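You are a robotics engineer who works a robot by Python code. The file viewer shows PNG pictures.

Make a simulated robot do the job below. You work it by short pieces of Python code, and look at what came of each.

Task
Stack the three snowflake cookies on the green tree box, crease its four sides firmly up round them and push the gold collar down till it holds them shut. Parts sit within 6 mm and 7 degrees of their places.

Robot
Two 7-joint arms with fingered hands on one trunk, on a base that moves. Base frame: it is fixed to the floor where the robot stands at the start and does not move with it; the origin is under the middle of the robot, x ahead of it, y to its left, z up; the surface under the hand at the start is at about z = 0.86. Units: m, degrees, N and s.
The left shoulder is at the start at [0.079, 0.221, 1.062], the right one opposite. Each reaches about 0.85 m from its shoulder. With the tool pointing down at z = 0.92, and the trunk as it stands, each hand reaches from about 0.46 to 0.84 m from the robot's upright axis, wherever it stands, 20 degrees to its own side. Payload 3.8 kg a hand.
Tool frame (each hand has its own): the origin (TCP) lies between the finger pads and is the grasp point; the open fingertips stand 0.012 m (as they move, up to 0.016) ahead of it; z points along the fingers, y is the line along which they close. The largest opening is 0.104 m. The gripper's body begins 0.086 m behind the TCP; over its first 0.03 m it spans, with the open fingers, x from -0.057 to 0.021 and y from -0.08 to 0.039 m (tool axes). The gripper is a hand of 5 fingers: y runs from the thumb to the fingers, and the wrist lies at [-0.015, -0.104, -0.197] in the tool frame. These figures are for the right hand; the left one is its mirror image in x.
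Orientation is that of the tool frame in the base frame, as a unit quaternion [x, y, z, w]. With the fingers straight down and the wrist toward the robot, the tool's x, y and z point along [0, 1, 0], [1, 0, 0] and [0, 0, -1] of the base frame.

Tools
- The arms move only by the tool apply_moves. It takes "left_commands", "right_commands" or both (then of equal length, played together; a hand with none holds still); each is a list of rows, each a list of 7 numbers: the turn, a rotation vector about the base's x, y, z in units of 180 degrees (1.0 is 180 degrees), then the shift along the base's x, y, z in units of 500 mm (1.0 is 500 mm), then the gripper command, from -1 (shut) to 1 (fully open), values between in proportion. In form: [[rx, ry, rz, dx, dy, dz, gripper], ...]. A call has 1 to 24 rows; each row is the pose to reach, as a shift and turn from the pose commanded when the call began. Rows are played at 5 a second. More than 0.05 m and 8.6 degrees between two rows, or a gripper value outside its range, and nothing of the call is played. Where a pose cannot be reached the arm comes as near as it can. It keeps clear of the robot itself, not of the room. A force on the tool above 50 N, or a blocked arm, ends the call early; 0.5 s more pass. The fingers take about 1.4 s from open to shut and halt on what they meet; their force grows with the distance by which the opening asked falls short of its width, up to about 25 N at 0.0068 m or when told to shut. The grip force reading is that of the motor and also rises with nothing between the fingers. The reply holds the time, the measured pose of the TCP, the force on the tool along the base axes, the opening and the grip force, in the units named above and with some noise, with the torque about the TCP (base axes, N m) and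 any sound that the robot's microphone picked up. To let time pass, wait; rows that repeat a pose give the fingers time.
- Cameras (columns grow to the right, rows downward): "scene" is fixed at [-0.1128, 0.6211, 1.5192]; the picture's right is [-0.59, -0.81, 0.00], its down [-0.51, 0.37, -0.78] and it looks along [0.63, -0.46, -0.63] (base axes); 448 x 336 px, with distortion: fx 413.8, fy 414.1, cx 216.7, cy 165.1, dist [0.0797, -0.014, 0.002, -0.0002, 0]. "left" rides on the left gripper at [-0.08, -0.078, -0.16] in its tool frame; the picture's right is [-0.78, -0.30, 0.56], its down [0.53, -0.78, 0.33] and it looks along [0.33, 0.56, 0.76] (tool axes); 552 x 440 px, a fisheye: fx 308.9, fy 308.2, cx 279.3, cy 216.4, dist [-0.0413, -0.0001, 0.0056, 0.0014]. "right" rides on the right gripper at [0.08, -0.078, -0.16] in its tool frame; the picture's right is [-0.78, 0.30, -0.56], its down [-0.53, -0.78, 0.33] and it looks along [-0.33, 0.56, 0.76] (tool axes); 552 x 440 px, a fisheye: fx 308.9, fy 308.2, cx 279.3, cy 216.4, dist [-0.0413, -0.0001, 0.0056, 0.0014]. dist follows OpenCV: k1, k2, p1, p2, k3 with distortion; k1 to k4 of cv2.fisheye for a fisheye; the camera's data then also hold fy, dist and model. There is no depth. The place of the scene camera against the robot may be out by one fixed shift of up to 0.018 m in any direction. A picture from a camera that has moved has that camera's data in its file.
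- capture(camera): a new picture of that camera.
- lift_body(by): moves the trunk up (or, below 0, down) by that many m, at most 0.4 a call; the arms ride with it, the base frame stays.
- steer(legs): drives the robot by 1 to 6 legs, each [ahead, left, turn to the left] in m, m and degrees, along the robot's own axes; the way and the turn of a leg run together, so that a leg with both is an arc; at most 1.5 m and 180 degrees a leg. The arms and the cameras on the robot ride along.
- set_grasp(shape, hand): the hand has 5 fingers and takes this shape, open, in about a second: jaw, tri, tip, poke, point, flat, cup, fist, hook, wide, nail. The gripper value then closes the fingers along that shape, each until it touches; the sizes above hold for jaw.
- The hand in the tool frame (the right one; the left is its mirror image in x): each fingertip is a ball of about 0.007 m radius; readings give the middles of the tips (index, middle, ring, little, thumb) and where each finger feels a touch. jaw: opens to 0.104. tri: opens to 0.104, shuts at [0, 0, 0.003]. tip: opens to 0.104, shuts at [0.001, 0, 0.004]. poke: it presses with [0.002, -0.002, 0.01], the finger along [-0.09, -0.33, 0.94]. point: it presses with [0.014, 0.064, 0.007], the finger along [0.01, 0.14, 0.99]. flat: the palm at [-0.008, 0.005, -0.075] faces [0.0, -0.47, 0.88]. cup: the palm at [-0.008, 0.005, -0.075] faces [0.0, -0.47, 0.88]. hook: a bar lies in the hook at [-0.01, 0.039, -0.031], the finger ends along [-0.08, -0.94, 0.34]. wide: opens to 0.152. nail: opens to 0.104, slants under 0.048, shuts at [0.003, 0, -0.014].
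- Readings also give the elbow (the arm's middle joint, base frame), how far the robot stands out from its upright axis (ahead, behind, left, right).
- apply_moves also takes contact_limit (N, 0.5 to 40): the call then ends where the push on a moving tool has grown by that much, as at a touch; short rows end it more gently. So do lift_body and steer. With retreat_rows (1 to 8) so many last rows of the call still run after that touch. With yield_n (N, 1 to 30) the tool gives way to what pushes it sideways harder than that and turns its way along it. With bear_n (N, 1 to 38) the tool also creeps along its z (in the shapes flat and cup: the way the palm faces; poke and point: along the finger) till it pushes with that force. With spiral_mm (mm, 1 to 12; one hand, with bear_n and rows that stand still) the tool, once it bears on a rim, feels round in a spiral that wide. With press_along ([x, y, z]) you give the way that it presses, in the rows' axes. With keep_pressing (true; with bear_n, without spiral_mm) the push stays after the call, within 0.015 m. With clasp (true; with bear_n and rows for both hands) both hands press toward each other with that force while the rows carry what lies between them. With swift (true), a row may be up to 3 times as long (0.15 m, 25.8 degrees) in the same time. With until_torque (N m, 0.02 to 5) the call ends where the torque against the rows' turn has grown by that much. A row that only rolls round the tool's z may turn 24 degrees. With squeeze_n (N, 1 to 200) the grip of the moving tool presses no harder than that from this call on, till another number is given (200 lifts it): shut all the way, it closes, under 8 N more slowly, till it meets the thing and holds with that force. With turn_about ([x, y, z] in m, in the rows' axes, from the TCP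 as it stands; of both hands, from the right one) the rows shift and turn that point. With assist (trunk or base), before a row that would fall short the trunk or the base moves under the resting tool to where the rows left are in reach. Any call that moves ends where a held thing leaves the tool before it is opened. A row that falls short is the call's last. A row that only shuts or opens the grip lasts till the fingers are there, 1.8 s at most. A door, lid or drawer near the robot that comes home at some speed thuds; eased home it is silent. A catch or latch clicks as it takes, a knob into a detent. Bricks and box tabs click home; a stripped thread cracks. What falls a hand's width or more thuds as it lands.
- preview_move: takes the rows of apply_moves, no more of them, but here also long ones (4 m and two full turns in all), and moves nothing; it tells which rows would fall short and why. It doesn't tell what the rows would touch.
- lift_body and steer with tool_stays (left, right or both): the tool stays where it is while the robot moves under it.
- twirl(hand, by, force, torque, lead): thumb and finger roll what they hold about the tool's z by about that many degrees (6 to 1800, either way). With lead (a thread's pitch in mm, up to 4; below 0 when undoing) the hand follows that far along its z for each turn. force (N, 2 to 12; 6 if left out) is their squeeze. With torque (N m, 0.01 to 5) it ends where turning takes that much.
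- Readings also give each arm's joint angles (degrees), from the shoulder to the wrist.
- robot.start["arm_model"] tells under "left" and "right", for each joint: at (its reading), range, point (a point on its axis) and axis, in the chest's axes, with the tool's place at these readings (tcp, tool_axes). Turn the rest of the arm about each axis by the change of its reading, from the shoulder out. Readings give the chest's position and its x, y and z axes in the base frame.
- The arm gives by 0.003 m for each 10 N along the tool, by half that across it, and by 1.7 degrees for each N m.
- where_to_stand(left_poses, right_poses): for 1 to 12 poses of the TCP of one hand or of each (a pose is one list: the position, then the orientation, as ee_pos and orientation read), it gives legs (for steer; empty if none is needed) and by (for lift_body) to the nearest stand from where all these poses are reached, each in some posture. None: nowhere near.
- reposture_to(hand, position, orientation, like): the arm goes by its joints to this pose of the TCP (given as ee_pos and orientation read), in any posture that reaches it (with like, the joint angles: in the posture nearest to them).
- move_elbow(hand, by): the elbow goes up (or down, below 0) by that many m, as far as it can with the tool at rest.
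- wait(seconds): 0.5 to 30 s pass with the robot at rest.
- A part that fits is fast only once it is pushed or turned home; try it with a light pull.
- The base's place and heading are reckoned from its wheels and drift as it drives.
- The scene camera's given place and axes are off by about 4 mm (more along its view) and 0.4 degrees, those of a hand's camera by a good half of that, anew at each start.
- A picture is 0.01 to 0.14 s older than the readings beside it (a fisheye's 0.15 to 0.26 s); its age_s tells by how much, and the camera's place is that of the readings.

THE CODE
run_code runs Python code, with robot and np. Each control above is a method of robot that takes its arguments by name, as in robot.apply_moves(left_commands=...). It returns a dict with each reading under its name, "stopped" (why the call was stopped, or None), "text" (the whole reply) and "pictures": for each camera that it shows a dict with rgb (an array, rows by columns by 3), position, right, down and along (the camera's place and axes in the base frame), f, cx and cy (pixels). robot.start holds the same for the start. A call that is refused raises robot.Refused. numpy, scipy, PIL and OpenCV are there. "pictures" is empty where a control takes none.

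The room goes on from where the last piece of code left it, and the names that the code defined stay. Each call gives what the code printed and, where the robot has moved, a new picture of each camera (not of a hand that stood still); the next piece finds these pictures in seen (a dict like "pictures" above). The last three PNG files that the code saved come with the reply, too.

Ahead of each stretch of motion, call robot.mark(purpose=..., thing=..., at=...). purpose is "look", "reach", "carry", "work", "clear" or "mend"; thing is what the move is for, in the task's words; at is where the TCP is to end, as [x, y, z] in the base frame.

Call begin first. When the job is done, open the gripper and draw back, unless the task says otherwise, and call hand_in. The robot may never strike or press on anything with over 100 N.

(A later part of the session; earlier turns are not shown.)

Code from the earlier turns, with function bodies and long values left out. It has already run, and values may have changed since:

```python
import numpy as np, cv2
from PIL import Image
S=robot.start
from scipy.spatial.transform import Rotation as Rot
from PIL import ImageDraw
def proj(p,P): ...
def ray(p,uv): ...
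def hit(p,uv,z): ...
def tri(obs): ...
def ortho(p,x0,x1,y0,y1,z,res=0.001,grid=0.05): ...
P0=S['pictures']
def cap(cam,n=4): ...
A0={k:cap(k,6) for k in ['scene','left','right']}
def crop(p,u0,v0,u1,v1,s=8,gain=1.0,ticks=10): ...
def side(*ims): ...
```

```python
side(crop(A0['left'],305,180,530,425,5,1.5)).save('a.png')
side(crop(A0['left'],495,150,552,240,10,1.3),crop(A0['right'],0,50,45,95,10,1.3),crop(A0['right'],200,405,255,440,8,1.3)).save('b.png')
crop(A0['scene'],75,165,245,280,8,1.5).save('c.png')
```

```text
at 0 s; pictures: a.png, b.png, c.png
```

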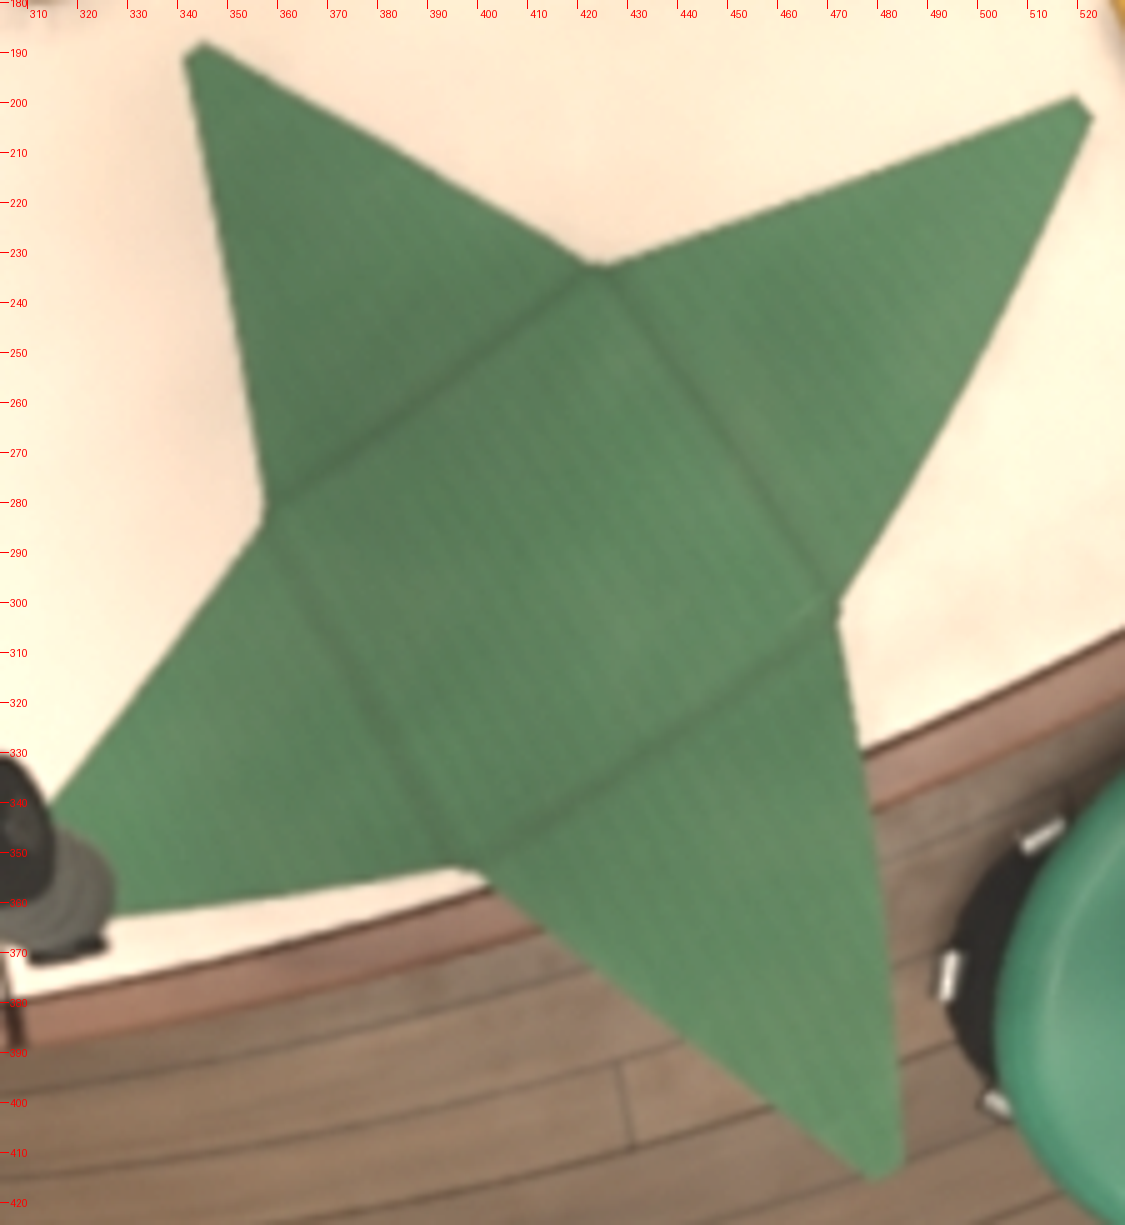

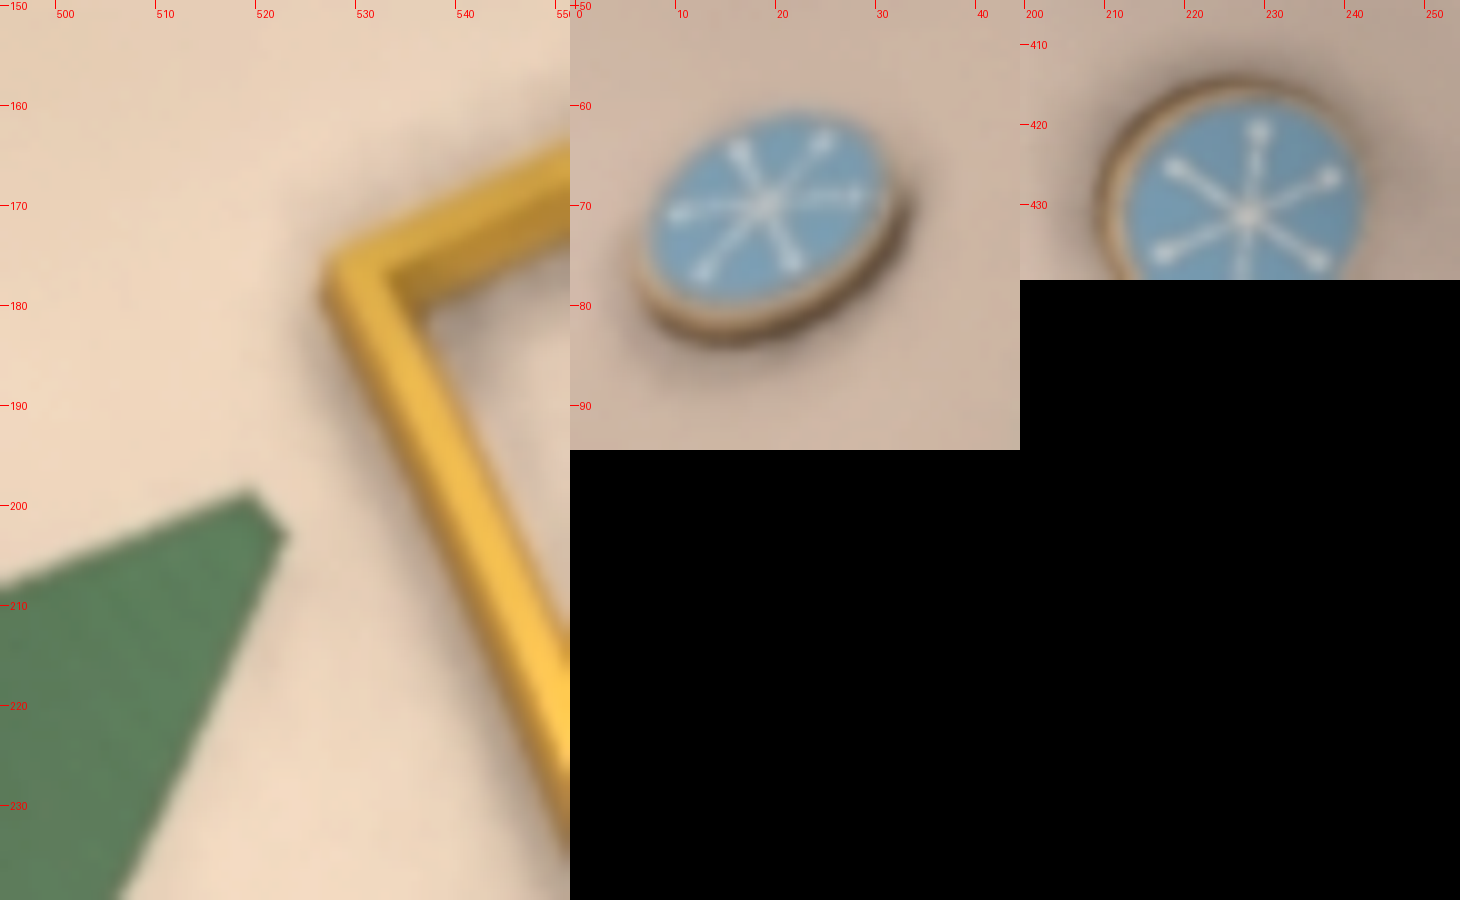

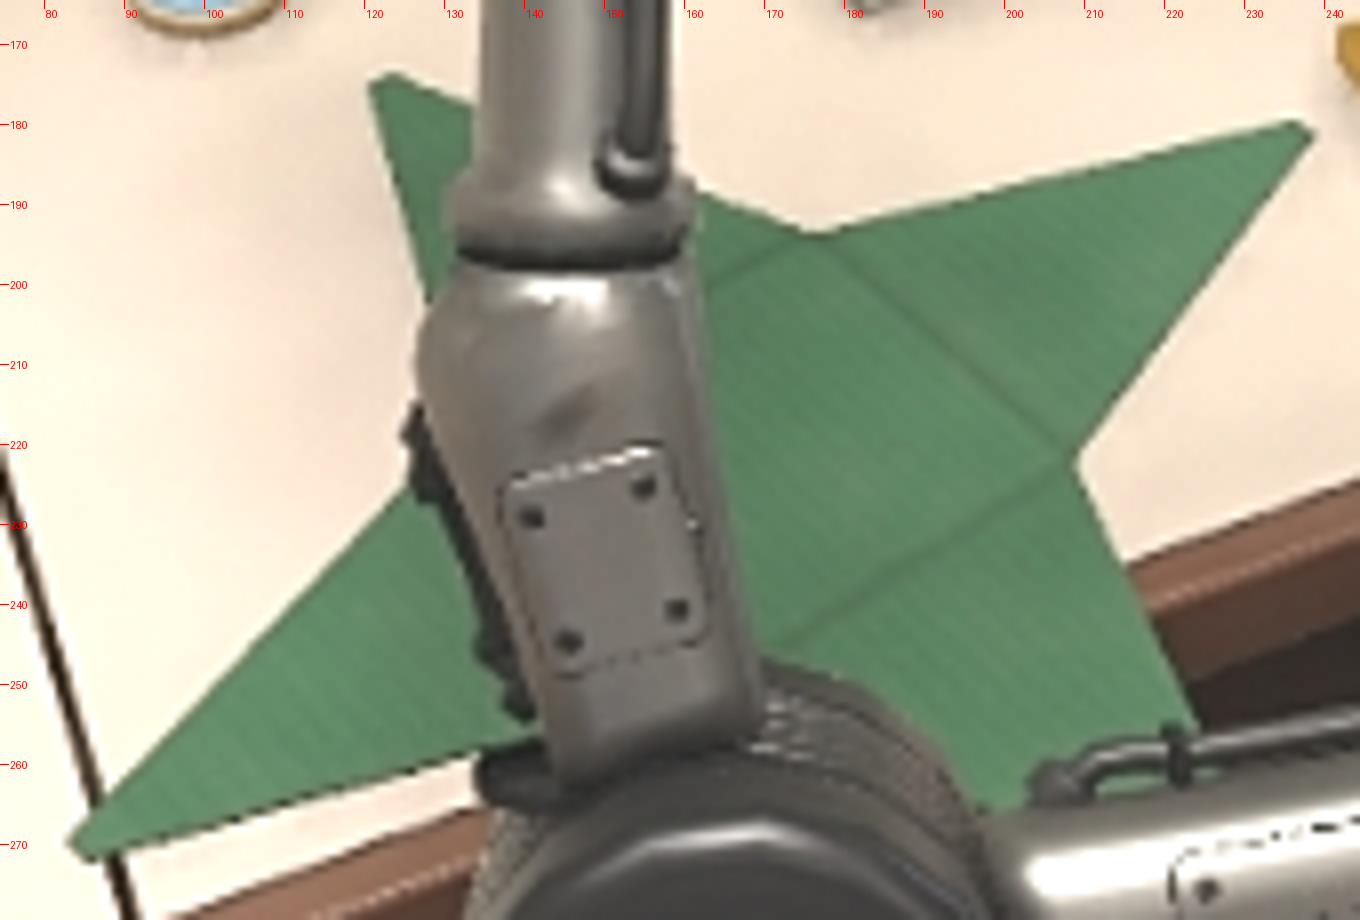

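```python
np.set_printoptions(precision=4,suppress=True,linewidth=160)
L,R_,Sc=A0['left'],A0['right'],A0['scene']
print('cookieA',tri([(L,(312.8,164.6)),(R_,(19,70))]))
print('tipR1',tri([(L,(519.6,198.2)),(R_,(20.3,286.5))]))
print('tipR2',tri([(L,(523.4,203)),(R_,(18.2,292))]))
print('collar outer',tri([(L,(527.6,175)),(R_,(41,286.3))]))
print('collar inner',tri([(L,(533,176.8)),(R_,(41.6,294.5))]))
zt=0.859
cs=hit(L,[(423.8,233.2),(357.6,282.4),(397.6,353),(471.6,302)],zt);print(cs,cs.mean(0),[np.linalg.norm(cs[i]-cs[i-1]) for i in range(4)])
tp=hit(L,[(341.2,191),(345.3,187.4),(519.6,198.2),(523.4,203),(485.5,411.5),(479.5,415.8)],zt);print(tp)
print('scene',hit(Sc,[(120.3,175),(123.7,173.3),(236.3,179.3),(238.8,181.2),(85.5,272.3),(82.8,269.5),(176.2,193.9),(208.8,222.2)],zt))
print('cookies L',hit(L,[(312.8,164.6),(319.4,117.6)],zt+.009),'R',hit(R_,[(19,70),(227.9,431.4)],zt+.009),'S',hit(Sc,[(100.3,160.3),(107,136.7),(344.8,141.4)],zt+.009))
co=hit(R_,[(41,286.3),(101.8,346.3),(58.2,405.7),(41.6,294.5),(94.3,346.4),(56.6,398),(2,345.5),(43,301.5),(88,346.4),(57,391),(9.5,345.5)],zt+.01);print(co)
# cookie silhouette check
def circ(c,r,z,n=60):
    a=np.linspace(0,2*np.pi,n);return np.stack([c[0]+r*np.cos(a),c[1]+r*np.sin(a),np.full(n,z)],1)
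def over(p,polys,u0,v0,u1,v1,s=8,gain=1.3,cols=None):
    im=crop(p,u0,v0,u1,v1,s,gain);D=ImageDraw.Draw(im)
    for i,P in enumerate(polys):
        uv=proj(p,np.array(P));D.line([((u-u0+.5)*s,(v-v0+.5)*s) for u,v in uv],fill=(cols[i] if cols else (255,0,255)),width=1)
    return im
ims=[]
for p,uv,bb in [(L,(312.8,164.6),(295,145,335,187)),(R_,(19,70),(0,52,40,92)),(R_,(227.9,431.4),(205,408,250,440)),(Sc,(100.3,160.3),(85,148,118,175))]:
    c=hit(p,[uv],zt+.0095)[0]
    ims.append(over(p,[circ(c,.025,zt),circ(c,.025,zt+.008),circ(c,.022,zt+.009)],*bb,s=11))
side(*ims).save('a.png')
```

```text
cookieA (array([0.7283, 0.3918, 0.8654]), [array([0.4, 0.3]), array([ 0.1, -0.4])])
tipR1 (array([0.479 , 0.1478, 0.8556]), [array([0.5, 0.3]), array([ 0. , -0.6])])
tipR2 (array([0.4707, 0.147 , 0.8545]), [array([0.2, 0.1]), array([ 0. , -0.3])])
collar outer (array([0.4955, 0.1196, 0.8681]), [array([-0., -0.]), array([-0.,  0.])])
collar inner (array([0.4878, 0.1142, 0.8683]), [array([0.3, 0.2]), array([ 0. , -0.4])])
[[0.5194 0.2969 0.859 ]
 [0.5086 0.4134 0.859 ]
 [0.3904 0.4022 0.859 ]
 [0.4016 0.2851 0.859 ]] [0.455  0.3494 0.859 ] [np.float64(0.11843957839857966), np.float64(0.11702850941201683), np.float64(0.11870998665344108), np.float64(0.11756102313655811)]
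[[0.6543 0.3725 0.859 ]
 [0.6556 0.3637 0.859 ]
 [0.4789 0.1494 0.859 ]
 [0.4701 0.1489 0.859 ]
 [0.2565 0.3247 0.859 ]
 [0.2548 0.3338 0.859 ]]
scene [[0.6551 0.3561 0.859 ]
 [0.6561 0.3465 0.859 ]
 [0.4749 0.1358 0.859 ]
 [0.4659 0.1353 0.859 ]
 [0.432  0.5341 0.859 ]
 [0.4412 0.5357 0.859 ]
 [0.5165 0.2813 0.859 ]
 [0.3986 0.2712 0.859 ]]
cookies L [[0.727  0.3916 0.868 ]
 [0.8134 0.3356 0.868 ]] R [[ 0.7259  0.3888  0.868 ]
 [ 0.4303 -0.1808  0.868 ]] S [[ 0.7264  0.3749  0.868 ]
 [ 0.8126  0.3178  0.868 ]
 [ 0.419  -0.1875  0.868 ]]
[[0.4955 0.1194 0.869 ]
 [0.4733 0.0179 0.869 ]
 [0.3721 0.0399 0.869 ]
 [0.4873 0.1138 0.869 ]
 [0.4682 0.0263 0.869 ]
 [0.3807 0.045  0.869 ]
 [0.4    0.1328 0.869 ]
 [0.481  0.1081 0.869 ]
 [0.464  0.0333 0.869 ]
 [0.3897 0.0476 0.869 ]
 [0.4063 0.1238 0.869 ]]
at 0 s; pictures: a.png
```

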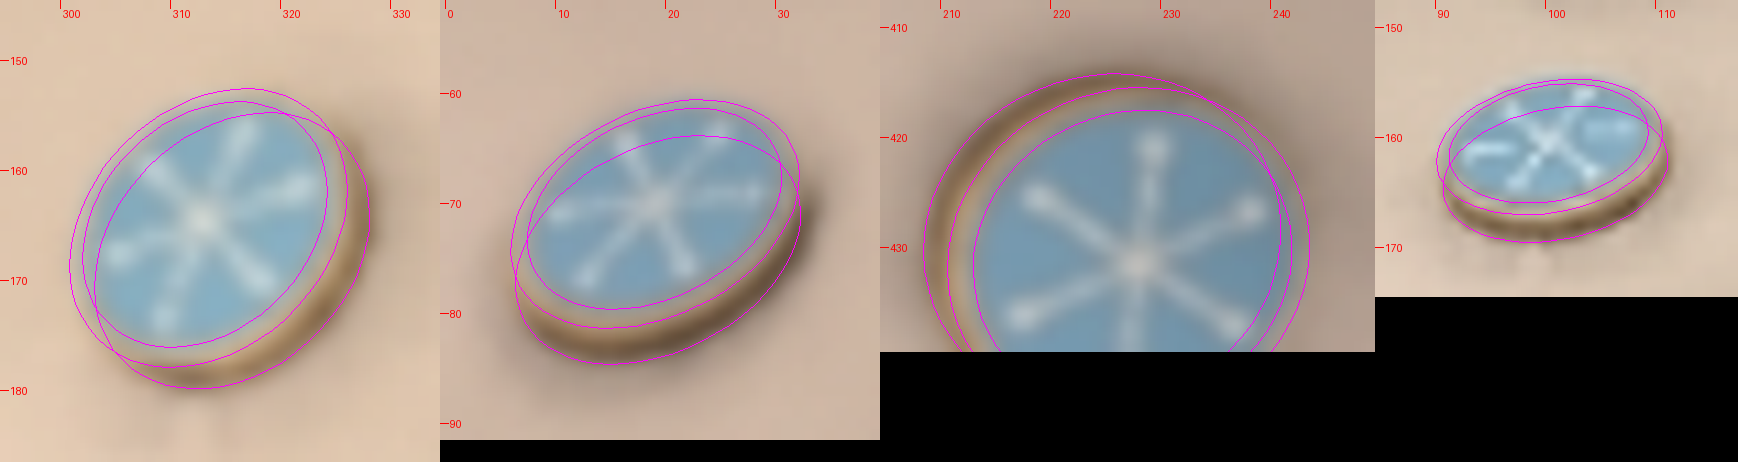

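```python
from scipy.optimize import least_squares
AM=S['arm_model']
def fk(hand,q,cp,cR,pts=False):
    m=AM[hand];Rm=np.eye(3);t=np.zeros(3);PP=[]
    for i in range(7):
        a=np.array(m['axis'][i]);a=a/np.linalg.norm(a);p=np.array(m['point'][i])
        PP.append(cp+cR@(Rm@p+t))
        Ri=Rot.from_rotvec(a*np.radians(q[i]-m['at'][i])).as_matrix()
        t=Rm@(p-Ri@p)+t;Rm=Rm@Ri
    pos=cp+cR@(Rm@np.array(m['tcp'])+t);Rt=cR@Rm@np.array(m['tool_axes']).T
    return (pos,Rt,np.array(PP)) if pts else (pos,Rt)
def chest(r): return np.array(r['chest position']),np.array(r['chest axes']).T
R0=np.array([[0,1,0],[1,0,0],[0,0,-1]],float).T
def Rz(d):return Rot.from_euler('z',d,degrees=True).as_matrix()
def Rv(ax,d):ax=np.array(ax,float);return Rot.from_rotvec(ax/np.linalg.norm(ax)*np.radians(d)).as_matrix()
def ori(yaw,pitch=0,roll=0):
    # pitch>0: fingers point forward (toward tool +y); roll>0: fingers point toward tool +x (left)
    return Rz(yaw)@Rv([0,1,0],-pitch)@Rv([1,0,0],roll)@R0
def quat(Rm):return Rot.from_matrix(Rm).as_quat().tolist()
def ik(hand,pos,Rt,q0,cp,cR,marg=3):
    rg=np.array(AM[hand]['range']);lo=rg[:,0]+marg;hi=rg[:,1]-marg
    q0=np.clip(q0,lo+.01,hi-.01)
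    def f(q):
        p,Rm=fk(hand,q,cp,cR)
        return np.r_[(p-pos)*1000,Rot.from_matrix(Rm@Rt.T).as_rotvec()*200,(q-q0)*0.003]
    s=least_squares(f,q0,bounds=(lo,hi),max_nfev=60)
    return s.x,np.linalg.norm(s.fun[:6])
cp,cR=chest(S)
for h in ['left','right']:
    p,Rm,PP=fk(h,S[h+'_joint angles'],cp,cR,True);print(h,p,PP, np.linalg.norm(PP[3]-PP[1]),np.linalg.norm(PP[5]-PP[3]))
BC=np.array([0.455,0.3494]);BY=5.5
def pose(p,Rm):return list(map(float,p))+quat(Rm)
z=0.869
print(robot.where_to_stand(left_poses=[pose([.813,.336,z],ori(10)),pose([.727,.392,z],ori(10)),pose([.455,.35,z],ori(10))]))
print(robot.where_to_stand(left_poses=[pose([.813,.336,z],ori(10)),pose([.727,.392,z],ori(10)),pose([.455,.35,z],ori(10))],right_poses=[pose([.43,-.18,z],ori(0)),pose([.455,.35,z],ori(55))]))
print(robot.where_to_stand(left_poses=[pose([.438,.522,z],ori(5.5)),pose([.455,.33,.99],ori(5.5)),pose([.628,.366,z],ori(-84.5)),pose([.282,.333,z],ori(-84.5))],right_poses=[pose([.472,.176,z],ori(5.5)),pose([.455,.35,1.05],ori(5.5)),pose([.434,.08,z],ori(-12))]))
```

```text
left [0.4594 0.3885 1.1122] [[0.0798 0.1523 1.0619]
 [0.0798 0.2213 1.0618]
 [0.1104 0.3017 1.0456]
 [0.1986 0.488  1.032 ]
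 [0.2588 0.4783 1.1224]
 [0.3548 0.4036 1.3093]
 [0.388  0.4036 1.2655]] 0.2935238206643851 0.3293110842862705
right [ 0.5715 -0.0456  1.1008] [[ 0.0798 -0.1519  1.0619]
 [ 0.0798 -0.2209  1.0619]
 [ 0.1583 -0.2568  1.0769]
 [ 0.3495 -0.3164  1.127 ]
 [ 0.4051 -0.2428  1.1851]
 [ 0.4668 -0.0605  1.2979]
 [ 0.5    -0.0606  1.254 ]] 0.29348323191493614 0.3292891957611518
{'stopped': None, 'text': 'legs: [[0.075, 0.0, 0.0], [0.0, 0.0, -60.0]]\nby: 0.0', 'legs': [[0.075, 0.0, 0.0], [0.0, 0.0, -60.0]], 'by': 0.0, 'pictures': {}}
{'stopped': None, 'text': 'legs: [[0.15, 0.3, 0.0]]\nby: 0.1', 'legs': [[0.15, 0.3, 0.0]], 'by': 0.1, 'pictures': {}}
{'stopped': None, 'text': 'legs: [[0.075, 0.3, 0.0], [0.0, 0.0, -15.0]]\nby: 0.2', 'legs': [[0.075, 0.3, 0.0], [0.0, 0.0, -15.0]], 'by': 0.2, 'pictures': {}}
at 0 s; pictures: scene
```

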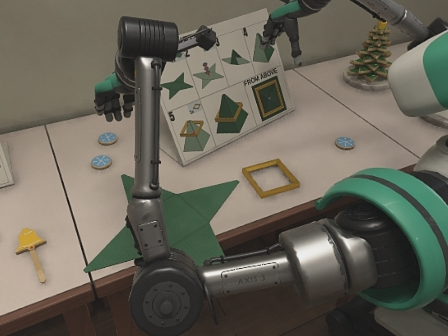

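```python
import time
ZT=0.858
def U(k,by=None):
    by=BY if by is None else by
    a=np.radians(by+{'far':0,'left':90,'near':180,'right':270}[k]);return np.array([np.cos(a),np.sin(a),0])
def arcpt(k,s,th,bc=None,by=None,n=0.0):
    bc=BC if bc is None else bc
    u=U(k,by);t=np.radians(th);Z=np.array([0,0,1.])
    return np.r_[bc,ZT+0.001]+u*0.059+s*(np.cos(t)*u+np.sin(t)*Z)+n*(np.sin(t)*u-np.cos(t)*Z)
# analytic swivel scan: feasibility for a spherical-wrist arm
def sols(hand,pos,Rt,cp,cR,seeds=None):
    out=[]
    if seeds is None:
        seeds=[[40,40,40,100,0,-60,0],[60,60,-20,100,60,-90,20],[20,70,60,100,-40,-60,-30],[70,30,-60,90,-90,90,-120],[20,60,-60,100,-120,80,-150],[20,60,60,100,120,80,150]]
    for s in seeds:
        q,e=ik(hand,pos,Rt,np.array(s,float),cp,cR)
        if e<1.5: out.append(q)
    return out
def stand(bx,by,th,dz,dx=0):
    c,Rm=chest(S);c=c+[0.0057+dx,0,dz]
    return Rz(th)@c+[bx,by,0],Rz(th)@Rm
t0=time.time()
for h,p,Rm in [('right',[.43,-.18,.869],ori(0)),('right',[.43,-.18,.869],ori(20)),('right',[.455,.35,.89],ori(55)),('left',[.727,.392,.869],ori(10)),('left',[.455,.35,.869],ori(0)),('left',[.455,.35,.869],ori(-30))]:
    q,e=ik(h,np.array(p),Rm,np.array(S[h+'_joint angles']),cp,cR);print(h,p,q.round(0),round(e,1),fk(h,q,cp,cR,True)[2][3])
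print(time.time()-t0)
def rows_to(cur_p,cur_R,targets):
    return [list(map(float,np.r_[Rot.from_matrix(Rm@cur_R.T).as_rotvec()/np.pi,(np.array(p)-cur_p)/0.5,g])) for p,Rm,g in targets]
pl=np.array(S['left_ee_pos']);pr=np.array(S['right_ee_pos'])
print(robot.preview_move(left_commands=rows_to(pl,R0,[([.727,.392,.93],ori(10),1),([.727,.392,.869],ori(10),1),([.455,.35,.92],ori(0),1),([.455,.35,.87],ori(0),1),([.813,.336,.93],ori(10),1),([.813,.336,.869],ori(10),1)]))['text'])
print(robot.preview_move(right_commands=rows_to(pr,R0,[([.43,-.18,.95],ori(0),1),([.43,-.18,.869],ori(0),1),([.43,0,.96],ori(30),1),([.455,.35,.92],ori(55),1),([.455,.35,.87],ori(55),1)]))['text'])
```

```text
right [0.43, -0.18, 0.869] [  87.   71.  -71.  141. -123.   84. -111.] 12.5 [ 0.1996 -0.4876  1.0362]
right [0.43, -0.18, 0.869] [  94.   80.  -78.  141. -114.   66. -134.] 5.2 [ 0.1602 -0.503   1.0533]
right [0.455, 0.35, 0.89] [ 107.  -20.  -90.   65. -108.   55. -144.] 18.2 [ 0.3436 -0.0932  1.0769]
left [0.727, 0.392, 0.869] [ 76.  37. -30.  60.  39. -74.  13.] 0.0 [0.3067 0.3832 0.97  ]
left [0.455, 0.35, 0.869] [ 62. 104. -51. 132.  72. -52.  41.] 0.0 [0.058  0.5106 1.1064]
left [0.455, 0.35, 0.869] [  3.  61.  27. 123.  79. -80. -11.] 0.0 [0.0808 0.4826 0.9282]
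1.8914737701416016
left hand would fall short: row 5, 6 (row 5: the arm is stretched; short by 0.018 m and 0.0 degrees; the last pose is in reach with the trunk moved by -0.05 m; with assist the robot looks for a place from which the rows are in reach)
left fingertips at the last pose, as now bent (base frame): [[0.871, 0.341, 0.866], [0.869, 0.358, 0.865], [0.867, 0.374, 0.869], [0.861, 0.389, 0.888], [0.755, 0.326, 0.867]]
right hand would fall short: row 2, 4, 5 (row 2: joint 4 at its end (1 is at the shoulder); short by 0.02 m and 0.0 degrees; no clear posture reaches the last pose from here; it does with the base 0.071 m ahead and 0.071 to the left; it does with the tool turned by [15.0, 3.0, 0.0] degrees about the base axes; with assist the robot looks for a place from which the rows are in reach)
right fingertips at the last pose, as now bent (base frame): [[0.483, 0.402, 0.868], [0.497, 0.393, 0.867], [0.511, 0.383, 0.871], [0.522, 0.373, 0.89], [0.421, 0.303, 0.869]]
at 0 s; pictures: scene
```

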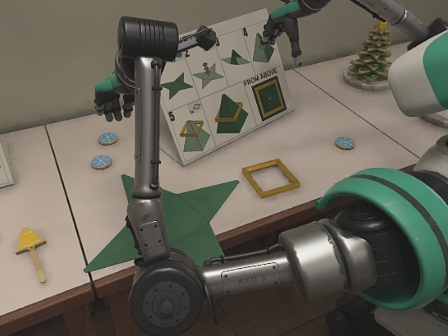

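```python
def zero_model(hand):
    m=AM[hand];Rm=np.eye(3);t=np.zeros(3);ax=[];pt=[]
    for i in range(7):
        a=np.array(m['axis'][i]);a=a/np.linalg.norm(a);p=np.array(m['point'][i])
        ax.append(Rm@a);pt.append(Rm@p+t)
        Ri=Rot.from_rotvec(a*np.radians(-m['at'][i])).as_matrix()
        t=Rm@(p-Ri@p)+t;Rm=Rm@Ri
    return np.array(ax),np.array(pt),Rm@np.array(m['tcp'])+t,Rm@np.array(m['tool_axes']).T
ZM={h:zero_model(h) for h in ['left','right']}
for h in ZM: print(h,*ZM[h],sep='\n')
import scipy;print(scipy.__version__)
```

```text
left
[[ 0.     -1.     -0.0001]
 [ 1.     -0.      0.0004]
 [-0.0004 -0.0001  1.    ]
 [ 0.0001 -1.     -0.0002]
 [-0.0004 -0.0001  1.    ]
 [ 0.0001 -1.     -0.0002]
 [-0.0003 -0.0001  1.    ]]
[[ 0.0396  0.152   0.0002]
 [ 0.0396  0.221   0.0002]
 [ 0.0396  0.221  -0.0874]
 [ 0.0693  0.221  -0.2918]
 [ 0.0397  0.2211 -0.3968]
 [ 0.0397  0.2211 -0.6198]
 [ 0.0398  0.2211 -0.6748]]
[ 0.0045  0.2061 -0.8401]
[[-0.0001  0.7988 -0.6015]
 [ 1.      0.0001  0.    ]
 [ 0.0001 -0.6015 -0.7988]]
right
[[ 0.     -1.     -0.0001]
 [-1.      0.     -0.0002]
 [ 0.0002  0.0001 -1.    ]
 [-0.     -1.     -0.0001]
 [ 0.0003  0.0001 -1.    ]
 [-0.     -1.     -0.0001]
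 [ 0.0004  0.0001 -1.    ]]
[[ 0.0396 -0.1522  0.0002]
 [ 0.0396 -0.2212  0.0002]
 [ 0.0396 -0.2212 -0.0875]
 [ 0.0693 -0.2212 -0.2918]
 [ 0.0397 -0.2211 -0.3967]
 [ 0.0398 -0.2211 -0.6198]
 [ 0.0398 -0.2211 -0.6748]]
[ 0.0047 -0.2061 -0.8402]
[[ 0.0001  0.7989 -0.6015]
 [ 1.      0.      0.0001]
 [ 0.0001 -0.6015 -0.7989]]
1.16.1
at 0 s; pictures: none, as the robot has not moved
```

```python
import warnings;warnings.filterwarnings('ignore')
E0=np.array([0.0297,0,-0.292]);F0=np.array([-0.0297,0,-0.328])
q4s=np.linspace(0,170,341);d4=np.array([np.linalg.norm(E0+Rv([0,-1,0],q)@F0) for q in q4s]);i0=d4.argmax()
def aik(hand,pos,Rt,cp,cR,n=72):
    s=1 if hand=='left' else -1
    ax,pt,tcp,R00=ZM[hand]
    Rc=cR.T@Rt;pc=cR.T@(np.array(pos)-cp)
    Rw=Rc@R00.T;W=pc+Rw@(pt[5]-tcp);v=W-pt[1];d=np.linalg.norm(v)
    if d>d4[i0] or d<d4[-1]: return np.zeros((0,7)),np.zeros((0,3)),np.zeros(0)
    q4=np.interp(-d,-d4[i0:],q4s[i0:]);R4=Rv([0,-1,0],q4);w0=E0+R4@F0
    Ra=Rot.align_vectors([v],[w0])[0]
    Rs=Rot.from_rotvec(np.outer(np.linspace(0,2*np.pi,n,endpoint=False),v/d))*Ra
    e=Rs.as_euler('YXZ',degrees=True);Rr=(Rs*Rot.from_matrix(R4)).inv()*Rot.from_matrix(Rw);w=Rr.as_euler('ZYZ',degrees=True)
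    el=cp+(Rs.apply(E0)+pt[1])@cR.T
    Q=[];wrap=lambda a:(a+180)%360-180
    for a in (e,np.c_[e[:,0]+180,180-e[:,1],e[:,2]+180]):
        for b in (w,np.c_[w[:,0]+180,-w[:,1],w[:,2]+180]):
            Q.append(wrap(np.c_[-a[:,0],s*a[:,1],s*a[:,2],np.full(n,q4),s*b[:,0],-b[:,1],s*b[:,2]]))
    Q=np.concatenate(Q);el=np.tile(el,(4,1));rg=np.array(AM[hand]['range'])
    mg=np.minimum(Q-rg[:,0],rg[:,1]-Q);mg[:,3]=np.minimum(q4-20,144-q4);mg=mg.min(1)
    return Q,el,mg
def best(hand,pos,Rt,cp,cR,branch=None,zmin=0.95):
    Q,el,mg=aik(hand,pos,Rt,cp,cR)
    if len(Q)==0:return -99,None,None
    s=1 if hand=='left' else -1
    ok=((el[:,2]>zmin)|(el[:,0]<0.22))&(s*((el-cp)@cR[:,1])>0.17)
    if branch is not None: ok&=(np.sign(Q[:,5])==branch)
    if not ok.any():return -98,None,None
    i=np.where(ok)[0][mg[ok].argmax()];return mg[i],Q[i],el[i]
print(best('left',[.727,.392,.869],ori(10),cp,cR,-1),fk('left',best('left',[.727,.392,.869],ori(10),cp,cR,-1)[1],cp,cR)[0])
up=np.array([0,0,.01])
T={'B':('left',[.813,.336,.869],ori(-12)),'A':('left',[.727,.392,.869],ori(-10)),'Lc':('left',[.455,.35,.87],ori(-30)),
'Ll0':('left',arcpt('left',.115,0)+up,ori(5.5)),'Ll100':('left',arcpt('left',.115,100)+up,ori(5.5)),
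'Lf0':('left',arcpt('far',.115,0)+up,ori(-84.5)),'Lf100':('left',arcpt('far',.115,100)+up,ori(-84.5)),
'Ln0':('left',arcpt('near',.115,0)+up,ori(-84.5)),'Ln100':('left',arcpt('near',.115,100)+up,ori(-84.5)),
'Rc':('right',[.455,.35,.88],ori(30)),'Rr0':('right',arcpt('right',.115,0)+up,ori(5.5)),'Rr100':('right',arcpt('right',.115,100)+up,ori(5.5)),
'Rn0':('right',arcpt('near',.115,0)+up,ori(95.5)),'Rcol':('right',[.434,.08,.869],ori(-12)),'Rtop':('right',[.455,.35,1.03],ori(5.5))}
print(' '*28,' '.join(f'{k:>5}' for k in T))
for st in [(0,0,0,0),(0,0,0,.1),(0,0,30,.1),(0,.15,0,.1),(0,.15,0,.2),(0,.2,10,.15),(0,.3,0,.1),(0,.3,0,.2),(0,.3,-15,.2),(.03,.25,-10,.2),(-.08,.3,0,.1),(-.08,.3,0,.15),(-.05,.3,0,.15),(-.05,.25,5,.15),(-.05,.25,5,.2),(-.1,.3,5,.1)]:
    c,Rm=stand(*st)
    print(f'{str(st):28}',' '.join(f'{best(h,p,Rt,c,Rm,-1 if h=="left" else 1)[0]:5.0f}' for h,p,Rt in T.values()))
```

```text
(np.float64(39.921487791707435), array([ 75.8182,  36.2956, -29.3693,  59.9215,  38.3767, -74.5969,  12.3822]), array([0.3069, 0.3824, 0.9692])) [0.7269 0.392  0.8692]
                                 B     A    Lc   Ll0 Ll100   Lf0 Lf100   Ln0 Ln100    Rc   Rr0 Rr100   Rn0  Rcol  Rtop
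(0, 0, 0, 0)                   -99    35    20    31    17    21    27     9    27   -98    20   -98   -98    29   -99
(0, 0, 0, 0.1)                 -99    31    23    34    13    15    35    13    34   -98    20   -98   -98    27   -98
(0, 0, 30, 0.1)                -99   -99    47    54    36   -99    30    31    35    34    24    30    35     9    25
(0, 0.15, 0, 0.1)              -99    46    11    12     2    41    38    -4    20    24    26    23    22    11   -98
(0, 0.15, 0, 0.2)              -99    35    21    22     5    28    40     8    22    20    21    23    21    17   -98
(0, 0.2, 10, 0.15)             -99    23    23    18    11    17    47     6    27    27    16    26    17     4    33
(0, 0.3, 0, 0.1)               -99    44    15     3     8    44    37    -3    20    24    12    19     7     2    25
(0, 0.3, 0, 0.2)               -99    32    24    14    11    32    39     9    22    17     9    21    17     4    24
(0, 0.3, -15, 0.2)               5    55    13     6    -2    54    26     0     9    24    16    32    28    12    27
(0.03, 0.25, -10, 0.2)          22    60     9     5    -6    58    22    -3     6    22    14    29    24    10    23
(-0.08, 0.3, 0, 0.1)           -99   -99    31    19    24   -99    50    12    38    38    29    34    21    18    40
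(-0.08, 0.3, 0, 0.15)          -99   -99    35    23    25   -99    54    16    38    32    25    35    25    19    39
(-0.05, 0.3, 0, 0.15)          -99     7    28    17    18     7    50    11    31    29    22    29    20    16    33
(-0.05, 0.25, 5, 0.15)         -99   -99    30    22    19   -99    52    12    34    29    21    31    21    13    36
(-0.05, 0.25, 5, 0.2)          -99   -99    35    27    21   -99    56    18    36    23    14    33    26    10    37
(-0.1, 0.3, 5, 0.1)            -99   -99    41    28    34   -99    48    20    49    38    29    34    21    18    39
at 0 s; pictures: none, as the robot has not moved
```

```python
from scipy.interpolate import PchipInterpolator,CubicSpline
from scipy.spatial.transform import Slerp
Sc2=dict(Sc);Sc2['position']=Sc['position']+np.array([0.002,0.014,0])
print('stand top right',tri([(R_,(425.3,161)),(Sc2,(266.5,8))]))
print('stand bottom left',hit(L,[(434,166),(366,103)],ZT),'bottom right',hit(R_,[(276,309)],ZT))
print('panel 5/1 border left',tri([(L,(396,82)),(R_,(53,90))]))
last=S
CMD={h:[np.array(S[h+'_ee_pos']),R0.copy(),1.0] for h in ['left','right']}
def meas(h,r=None):
    r=r or last;return np.array(r[h+'_ee_pos']),Rot.from_quat(r[h+'_orientation']).as_matrix()
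def sync(h=None):
    for k in ([h] if h else ['left','right']): CMD[k][0],CMD[k][1]=meas(k)
def show(r,hs=('left','right'),tips=False):
    print('t',r['t'],'stopped',r['stopped'])
    for h in hs:
        p,Rm=meas(h,r)
        print(h,'pos',p,'err',np.round((p-CMD[h][0])*1000,1),'rot',np.round(np.degrees(Rot.from_matrix(Rm@CMD[h][1].T).as_rotvec()),1),'F',r[h+'_contact_force'],'w',r[h+'_gripper_width'],'gf',r[h+'_gripper_force'],'q',r[h+'_joint angles'],'el',r[h+'_elbow'])
        if tips: print('   tips',r[h+'_fingertips'])
    ex=[l for l in r['text'].split('\n') if not any(l.startswith(k+':') for k in ['t','trunk travel left (down, up)','robot x, y, heading','stands out','chest position','chest axes']+[a+'_'+b for a in ['left','right'] for b in ['ee_pos','orientation','contact_force','wrist_torque','gripper_width','gripper_force','shape','fingertips','joint angles','elbow']])]
    if ex: print('   ',' | '.join(ex))
def path(h,wps,n=None,v=0.035,w=6.5,ease=True):
    # wps: list of (pos,R or None,grip or None); smooth curve from the commanded pose through them
    P=[CMD[h][0]];Rs=[CMD[h][1]];G=[CMD[h][2]]
    for p,Rm,g in wps:
        P.append(np.array(p,float));Rs.append(Rs[-1] if Rm is None else Rm);G.append(G[-1] if g is None else g)
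    P=np.array(P);RR=Rot.from_matrix(np.array(Rs))
    seg=np.array([max(np.linalg.norm(P[i+1]-P[i])/v,np.degrees((RR[i+1]*RR[i].inv()).magnitude())/w,1e-3) for i in range(len(P)-1)])
    s=np.r_[0,np.cumsum(seg)]
    if n is None:n=int(min(24,max(2,np.ceil(s[-1]*(1.15 if ease else 1))+(1 if ease else 0))))
    if ease and n>3:
        sp=np.ones(n);sp[0]=.5;sp[-1]=.4;sp[-2]=.8 ;u=np.cumsum(sp)/sp.sum()
    else:u=np.arange(1,n+1)/n
    u=np.clip(u*s[-1],0,s[-1])
    pp=PchipInterpolator(s,P)(u);rr=Slerp(s,RR)(u).as_matrix();gg=np.interp(u,s,G)
    return [(pp[i],rr[i],float(gg[i])) for i in range(n)]
def torows(h,T):return rows_to(CMD[h][0],CMD[h][1],T)
def play(left=None,right=None,quiet=False,tips=False,**kw):
    global last
    n=max(len(left or []),len(right or []));a={};TT={}
    for h,T in (('left',left),('right',right)):
        if T: T=list(T)+[T[-1]]*(n-len(T));TT[h]=T;a[h+'_commands']=torows(h,T)
    r=robot.apply_moves(**a,**kw);last=r
    for h,T in TT.items():
        CMD[h]=[np.array(T[-1][0]),T[-1][1],T[-1][2]]
        if r['stopped'] or kw.get('bear_n') or kw.get('yield_n'): CMD[h][0]=meas(h)[0]
        if r['stopped']: CMD[h][1]=meas(h)[1]
    if not quiet: show(r,tuple(TT),tips)
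    return r
def prev(left=None,right=None):
    n=max(len(left or []),len(right or []));a={}
    for h,T in (('left',left),('right',right)):
        if T:a[h+'_commands']=torows(h,list(T)+[T[-1]]*(n-len(T)))
    print(robot.preview_move(**a)['text'])
def gw(w,full=0.104):return float(2*w/full-1)
def mark(p,t,at):robot.mark(purpose=p,thing=t,at=[float(x) for x in at])
print(robot.preview_move(left_commands=rows_to(pl,R0,[([.813,.336,.905],ori(8),1)]))['text'])
```

```text
stand top right (array([ 0.7447, -0.1511,  1.1397]), [array([-2.6,  3. ]), array([-0.5, -1.7])])
stand bottom left [[0.598  0.2272 0.858 ]
 [0.7834 0.2473 0.858 ]] bottom right [[ 0.6372 -0.1929  0.858 ]]
panel 5/1 border left (array([0.658 , 0.2171, 0.9896]), [array([-0.7, -0.6]), array([-0.4,  1.1])])
left hand would fall short: row 1 (row 1: the arm is stretched; short by 0.022 m and 0.0 degrees; the last pose is in reach with the trunk moved by -0.05 m; with assist the robot looks for a place from which the rows are in reach)
left fingertips at the last pose, as now bent (base frame): [[0.871, 0.339, 0.902], [0.87, 0.356, 0.901], [0.868, 0.373, 0.905], [0.863, 0.387, 0.924], [0.754, 0.328, 0.903]]
at 0 s; pictures: scene
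```

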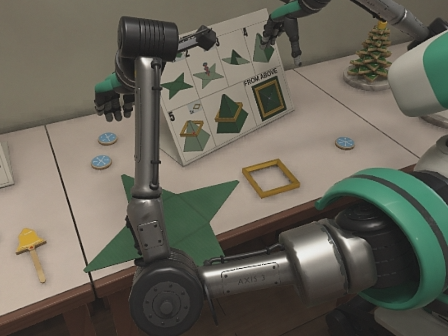

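```python
for yw in [-15,-25]:
    print(robot.preview_move(left_commands=rows_to(pl,R0,[([.813,.336,.905],ori(yw),1)]))['text'].split('\n')[0])
for yw in [15,30,45]:
    print(robot.preview_move(right_commands=rows_to(pr,R0,[([.43,-.18,.95],ori(yw),1),([.43,-.18,.872],ori(yw),1)]))['text'].split('\n')[0])
CA=np.array([0.7275,0.3915]);CB=np.array([0.8145,0.3358]);CC=np.array([0.430,-0.182])
T=path('left',[([.68,.392,.99],ori(-8),gw(.075)),(np.r_[CA,.915],ori(-10),gw(.068))])
print(len(T));prev(left=T)
```

```text
left hand would fall short: row 1 (row 1: the arm is stretched; short by 0.043 m and 2.0 degrees; no clear posture reaches the last pose from here; it does with the base 0.1 m ahead and 0.0 to the left; it does with the tool turned by [15.0, -26.0, 0.0] degrees about the base axes; with assist the robot looks for a place from which the rows are in reach)
left hand would fall short: row 1 (row 1: the arm is stretched; short by 0.056 m and 4.0 degrees; no clear posture reaches the last pose from here; it does with the base 0.1 m ahead and 0.0 to the left; it does with the tool turned by [10.0, -28.0, 0.0] degrees about the base axes; with assist the robot looks for a place from which the rows are in reach)
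every row is in reach
every row is in reach
every row is in reach
13
every row is in reach
left fingertips at the last pose, as now bent (base frame): [[0.783, 0.376, 0.912], [0.787, 0.393, 0.911], [0.791, 0.409, 0.915], [0.791, 0.424, 0.934], [0.669, 0.402, 0.913]]
at 0 s; pictures: scene
```

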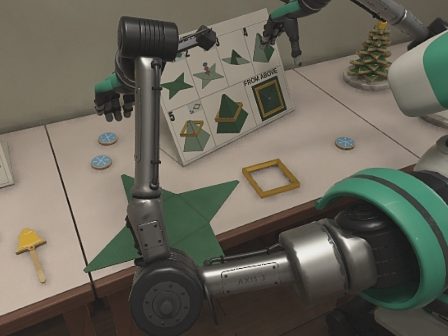

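```python
mark('reach','snowflake cookie',np.r_[CC,0.868])
r=robot.set_grasp(shape='tri',hand='right');last=r
T=path('right',[([.455,-.165,.975],ori(18),gw(.076)),(np.r_[CC,.912],ori(22),gw(.068))])
r=play(right=T,tips=True)
p1=cap('right',3)
crop(p1,150,150,450,440,4,1.3).save('a.png')
```

```text
t 3.6 stopped None
right pos [ 0.4274 -0.1802  0.912 ] err [-2.6  1.8  0. ] rot [ 0.1 -0.2  0. ] F [-1.2, 0.2, 0.8] w 0.0669 gf 0.0 q [85.4, 79.9, -61.2, 141.7, -107.7, 70.4, -138.2] el [0.1548, -0.5043, 1.0536]
   tips [[0.0081, 0.0432, 0.0033], [-0.0084, 0.0403, 0.0036], [-0.0252, -0.0071, -0.0558], [-0.0377, -0.0079, -0.0613], [-0.0002, -0.04, 0.0031]]
    right joints allow a turn about the tool's z of: [320.0, -20.0]
at 4 s; pictures: scene, right, a.png
```

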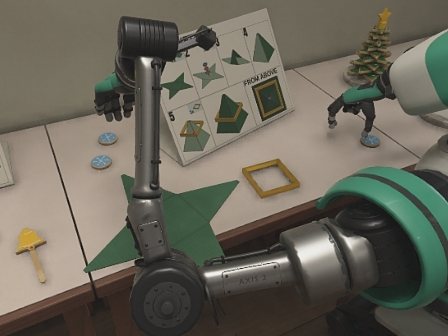

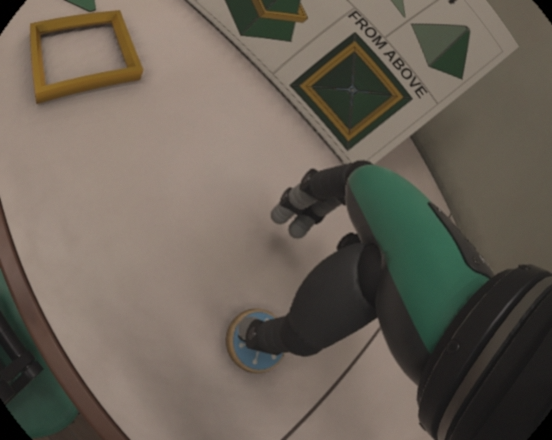

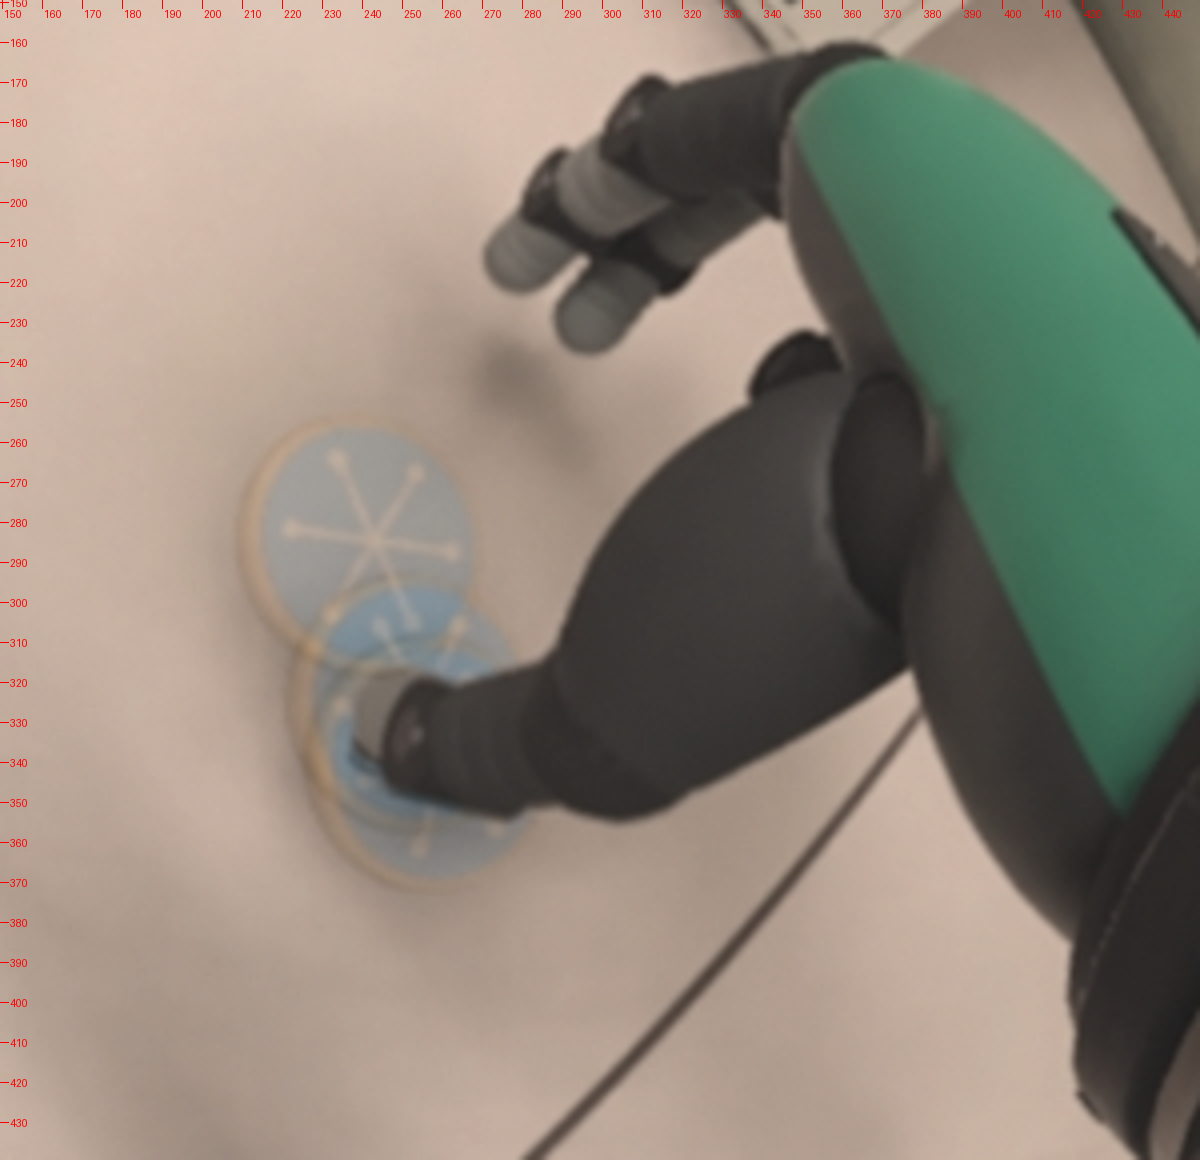

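```python
def cap(cam,n=3,settle=0.0):
    global last
    if settle: time.sleep(settle)
    rs=[robot.capture(camera=cam) for i in range(n)];ps=[r['pictures'][cam] for r in rs]
    p=dict(ps[-1]); p['rgb']=np.mean([q['rgb'].astype(float) for q in ps],0).round().astype(np.uint8)
    for k in ['position','right','down','along']: p[k]=np.mean([q[k] for q in ps],0)
    p['rs']=rs
    return p
p1=cap('right',4)
print(p1['rs'][0].keys()); print(p1['rs'][0]['text'])
for r in p1['rs']: print(r['pictures']['right']['position'],r.get('right_ee_pos'))
c=np.r_[CC,ZT]
side(over(p1,[circ(c,.025,ZT),circ(c,.025,ZT+.008),circ(c,.022,ZT+.009),circ(c,.001,ZT+.0095)],210,290,310,390,8),crop(p1,15,0,155,115,6,1.5)).save('a.png')
crop(p1,280,0,520,170,5,1.6).save('b.png')
```

```text
dict_keys(['stopped', 'text', 'taken', 'pictures'])
taken
[ 0.3246 -0.1354  1.0733] None
[ 0.3246 -0.1354  1.0733] None
[ 0.3246 -0.1354  1.0733] None
[ 0.3246 -0.1354  1.0733] None
at 4 s; pictures: a.png, b.png
```

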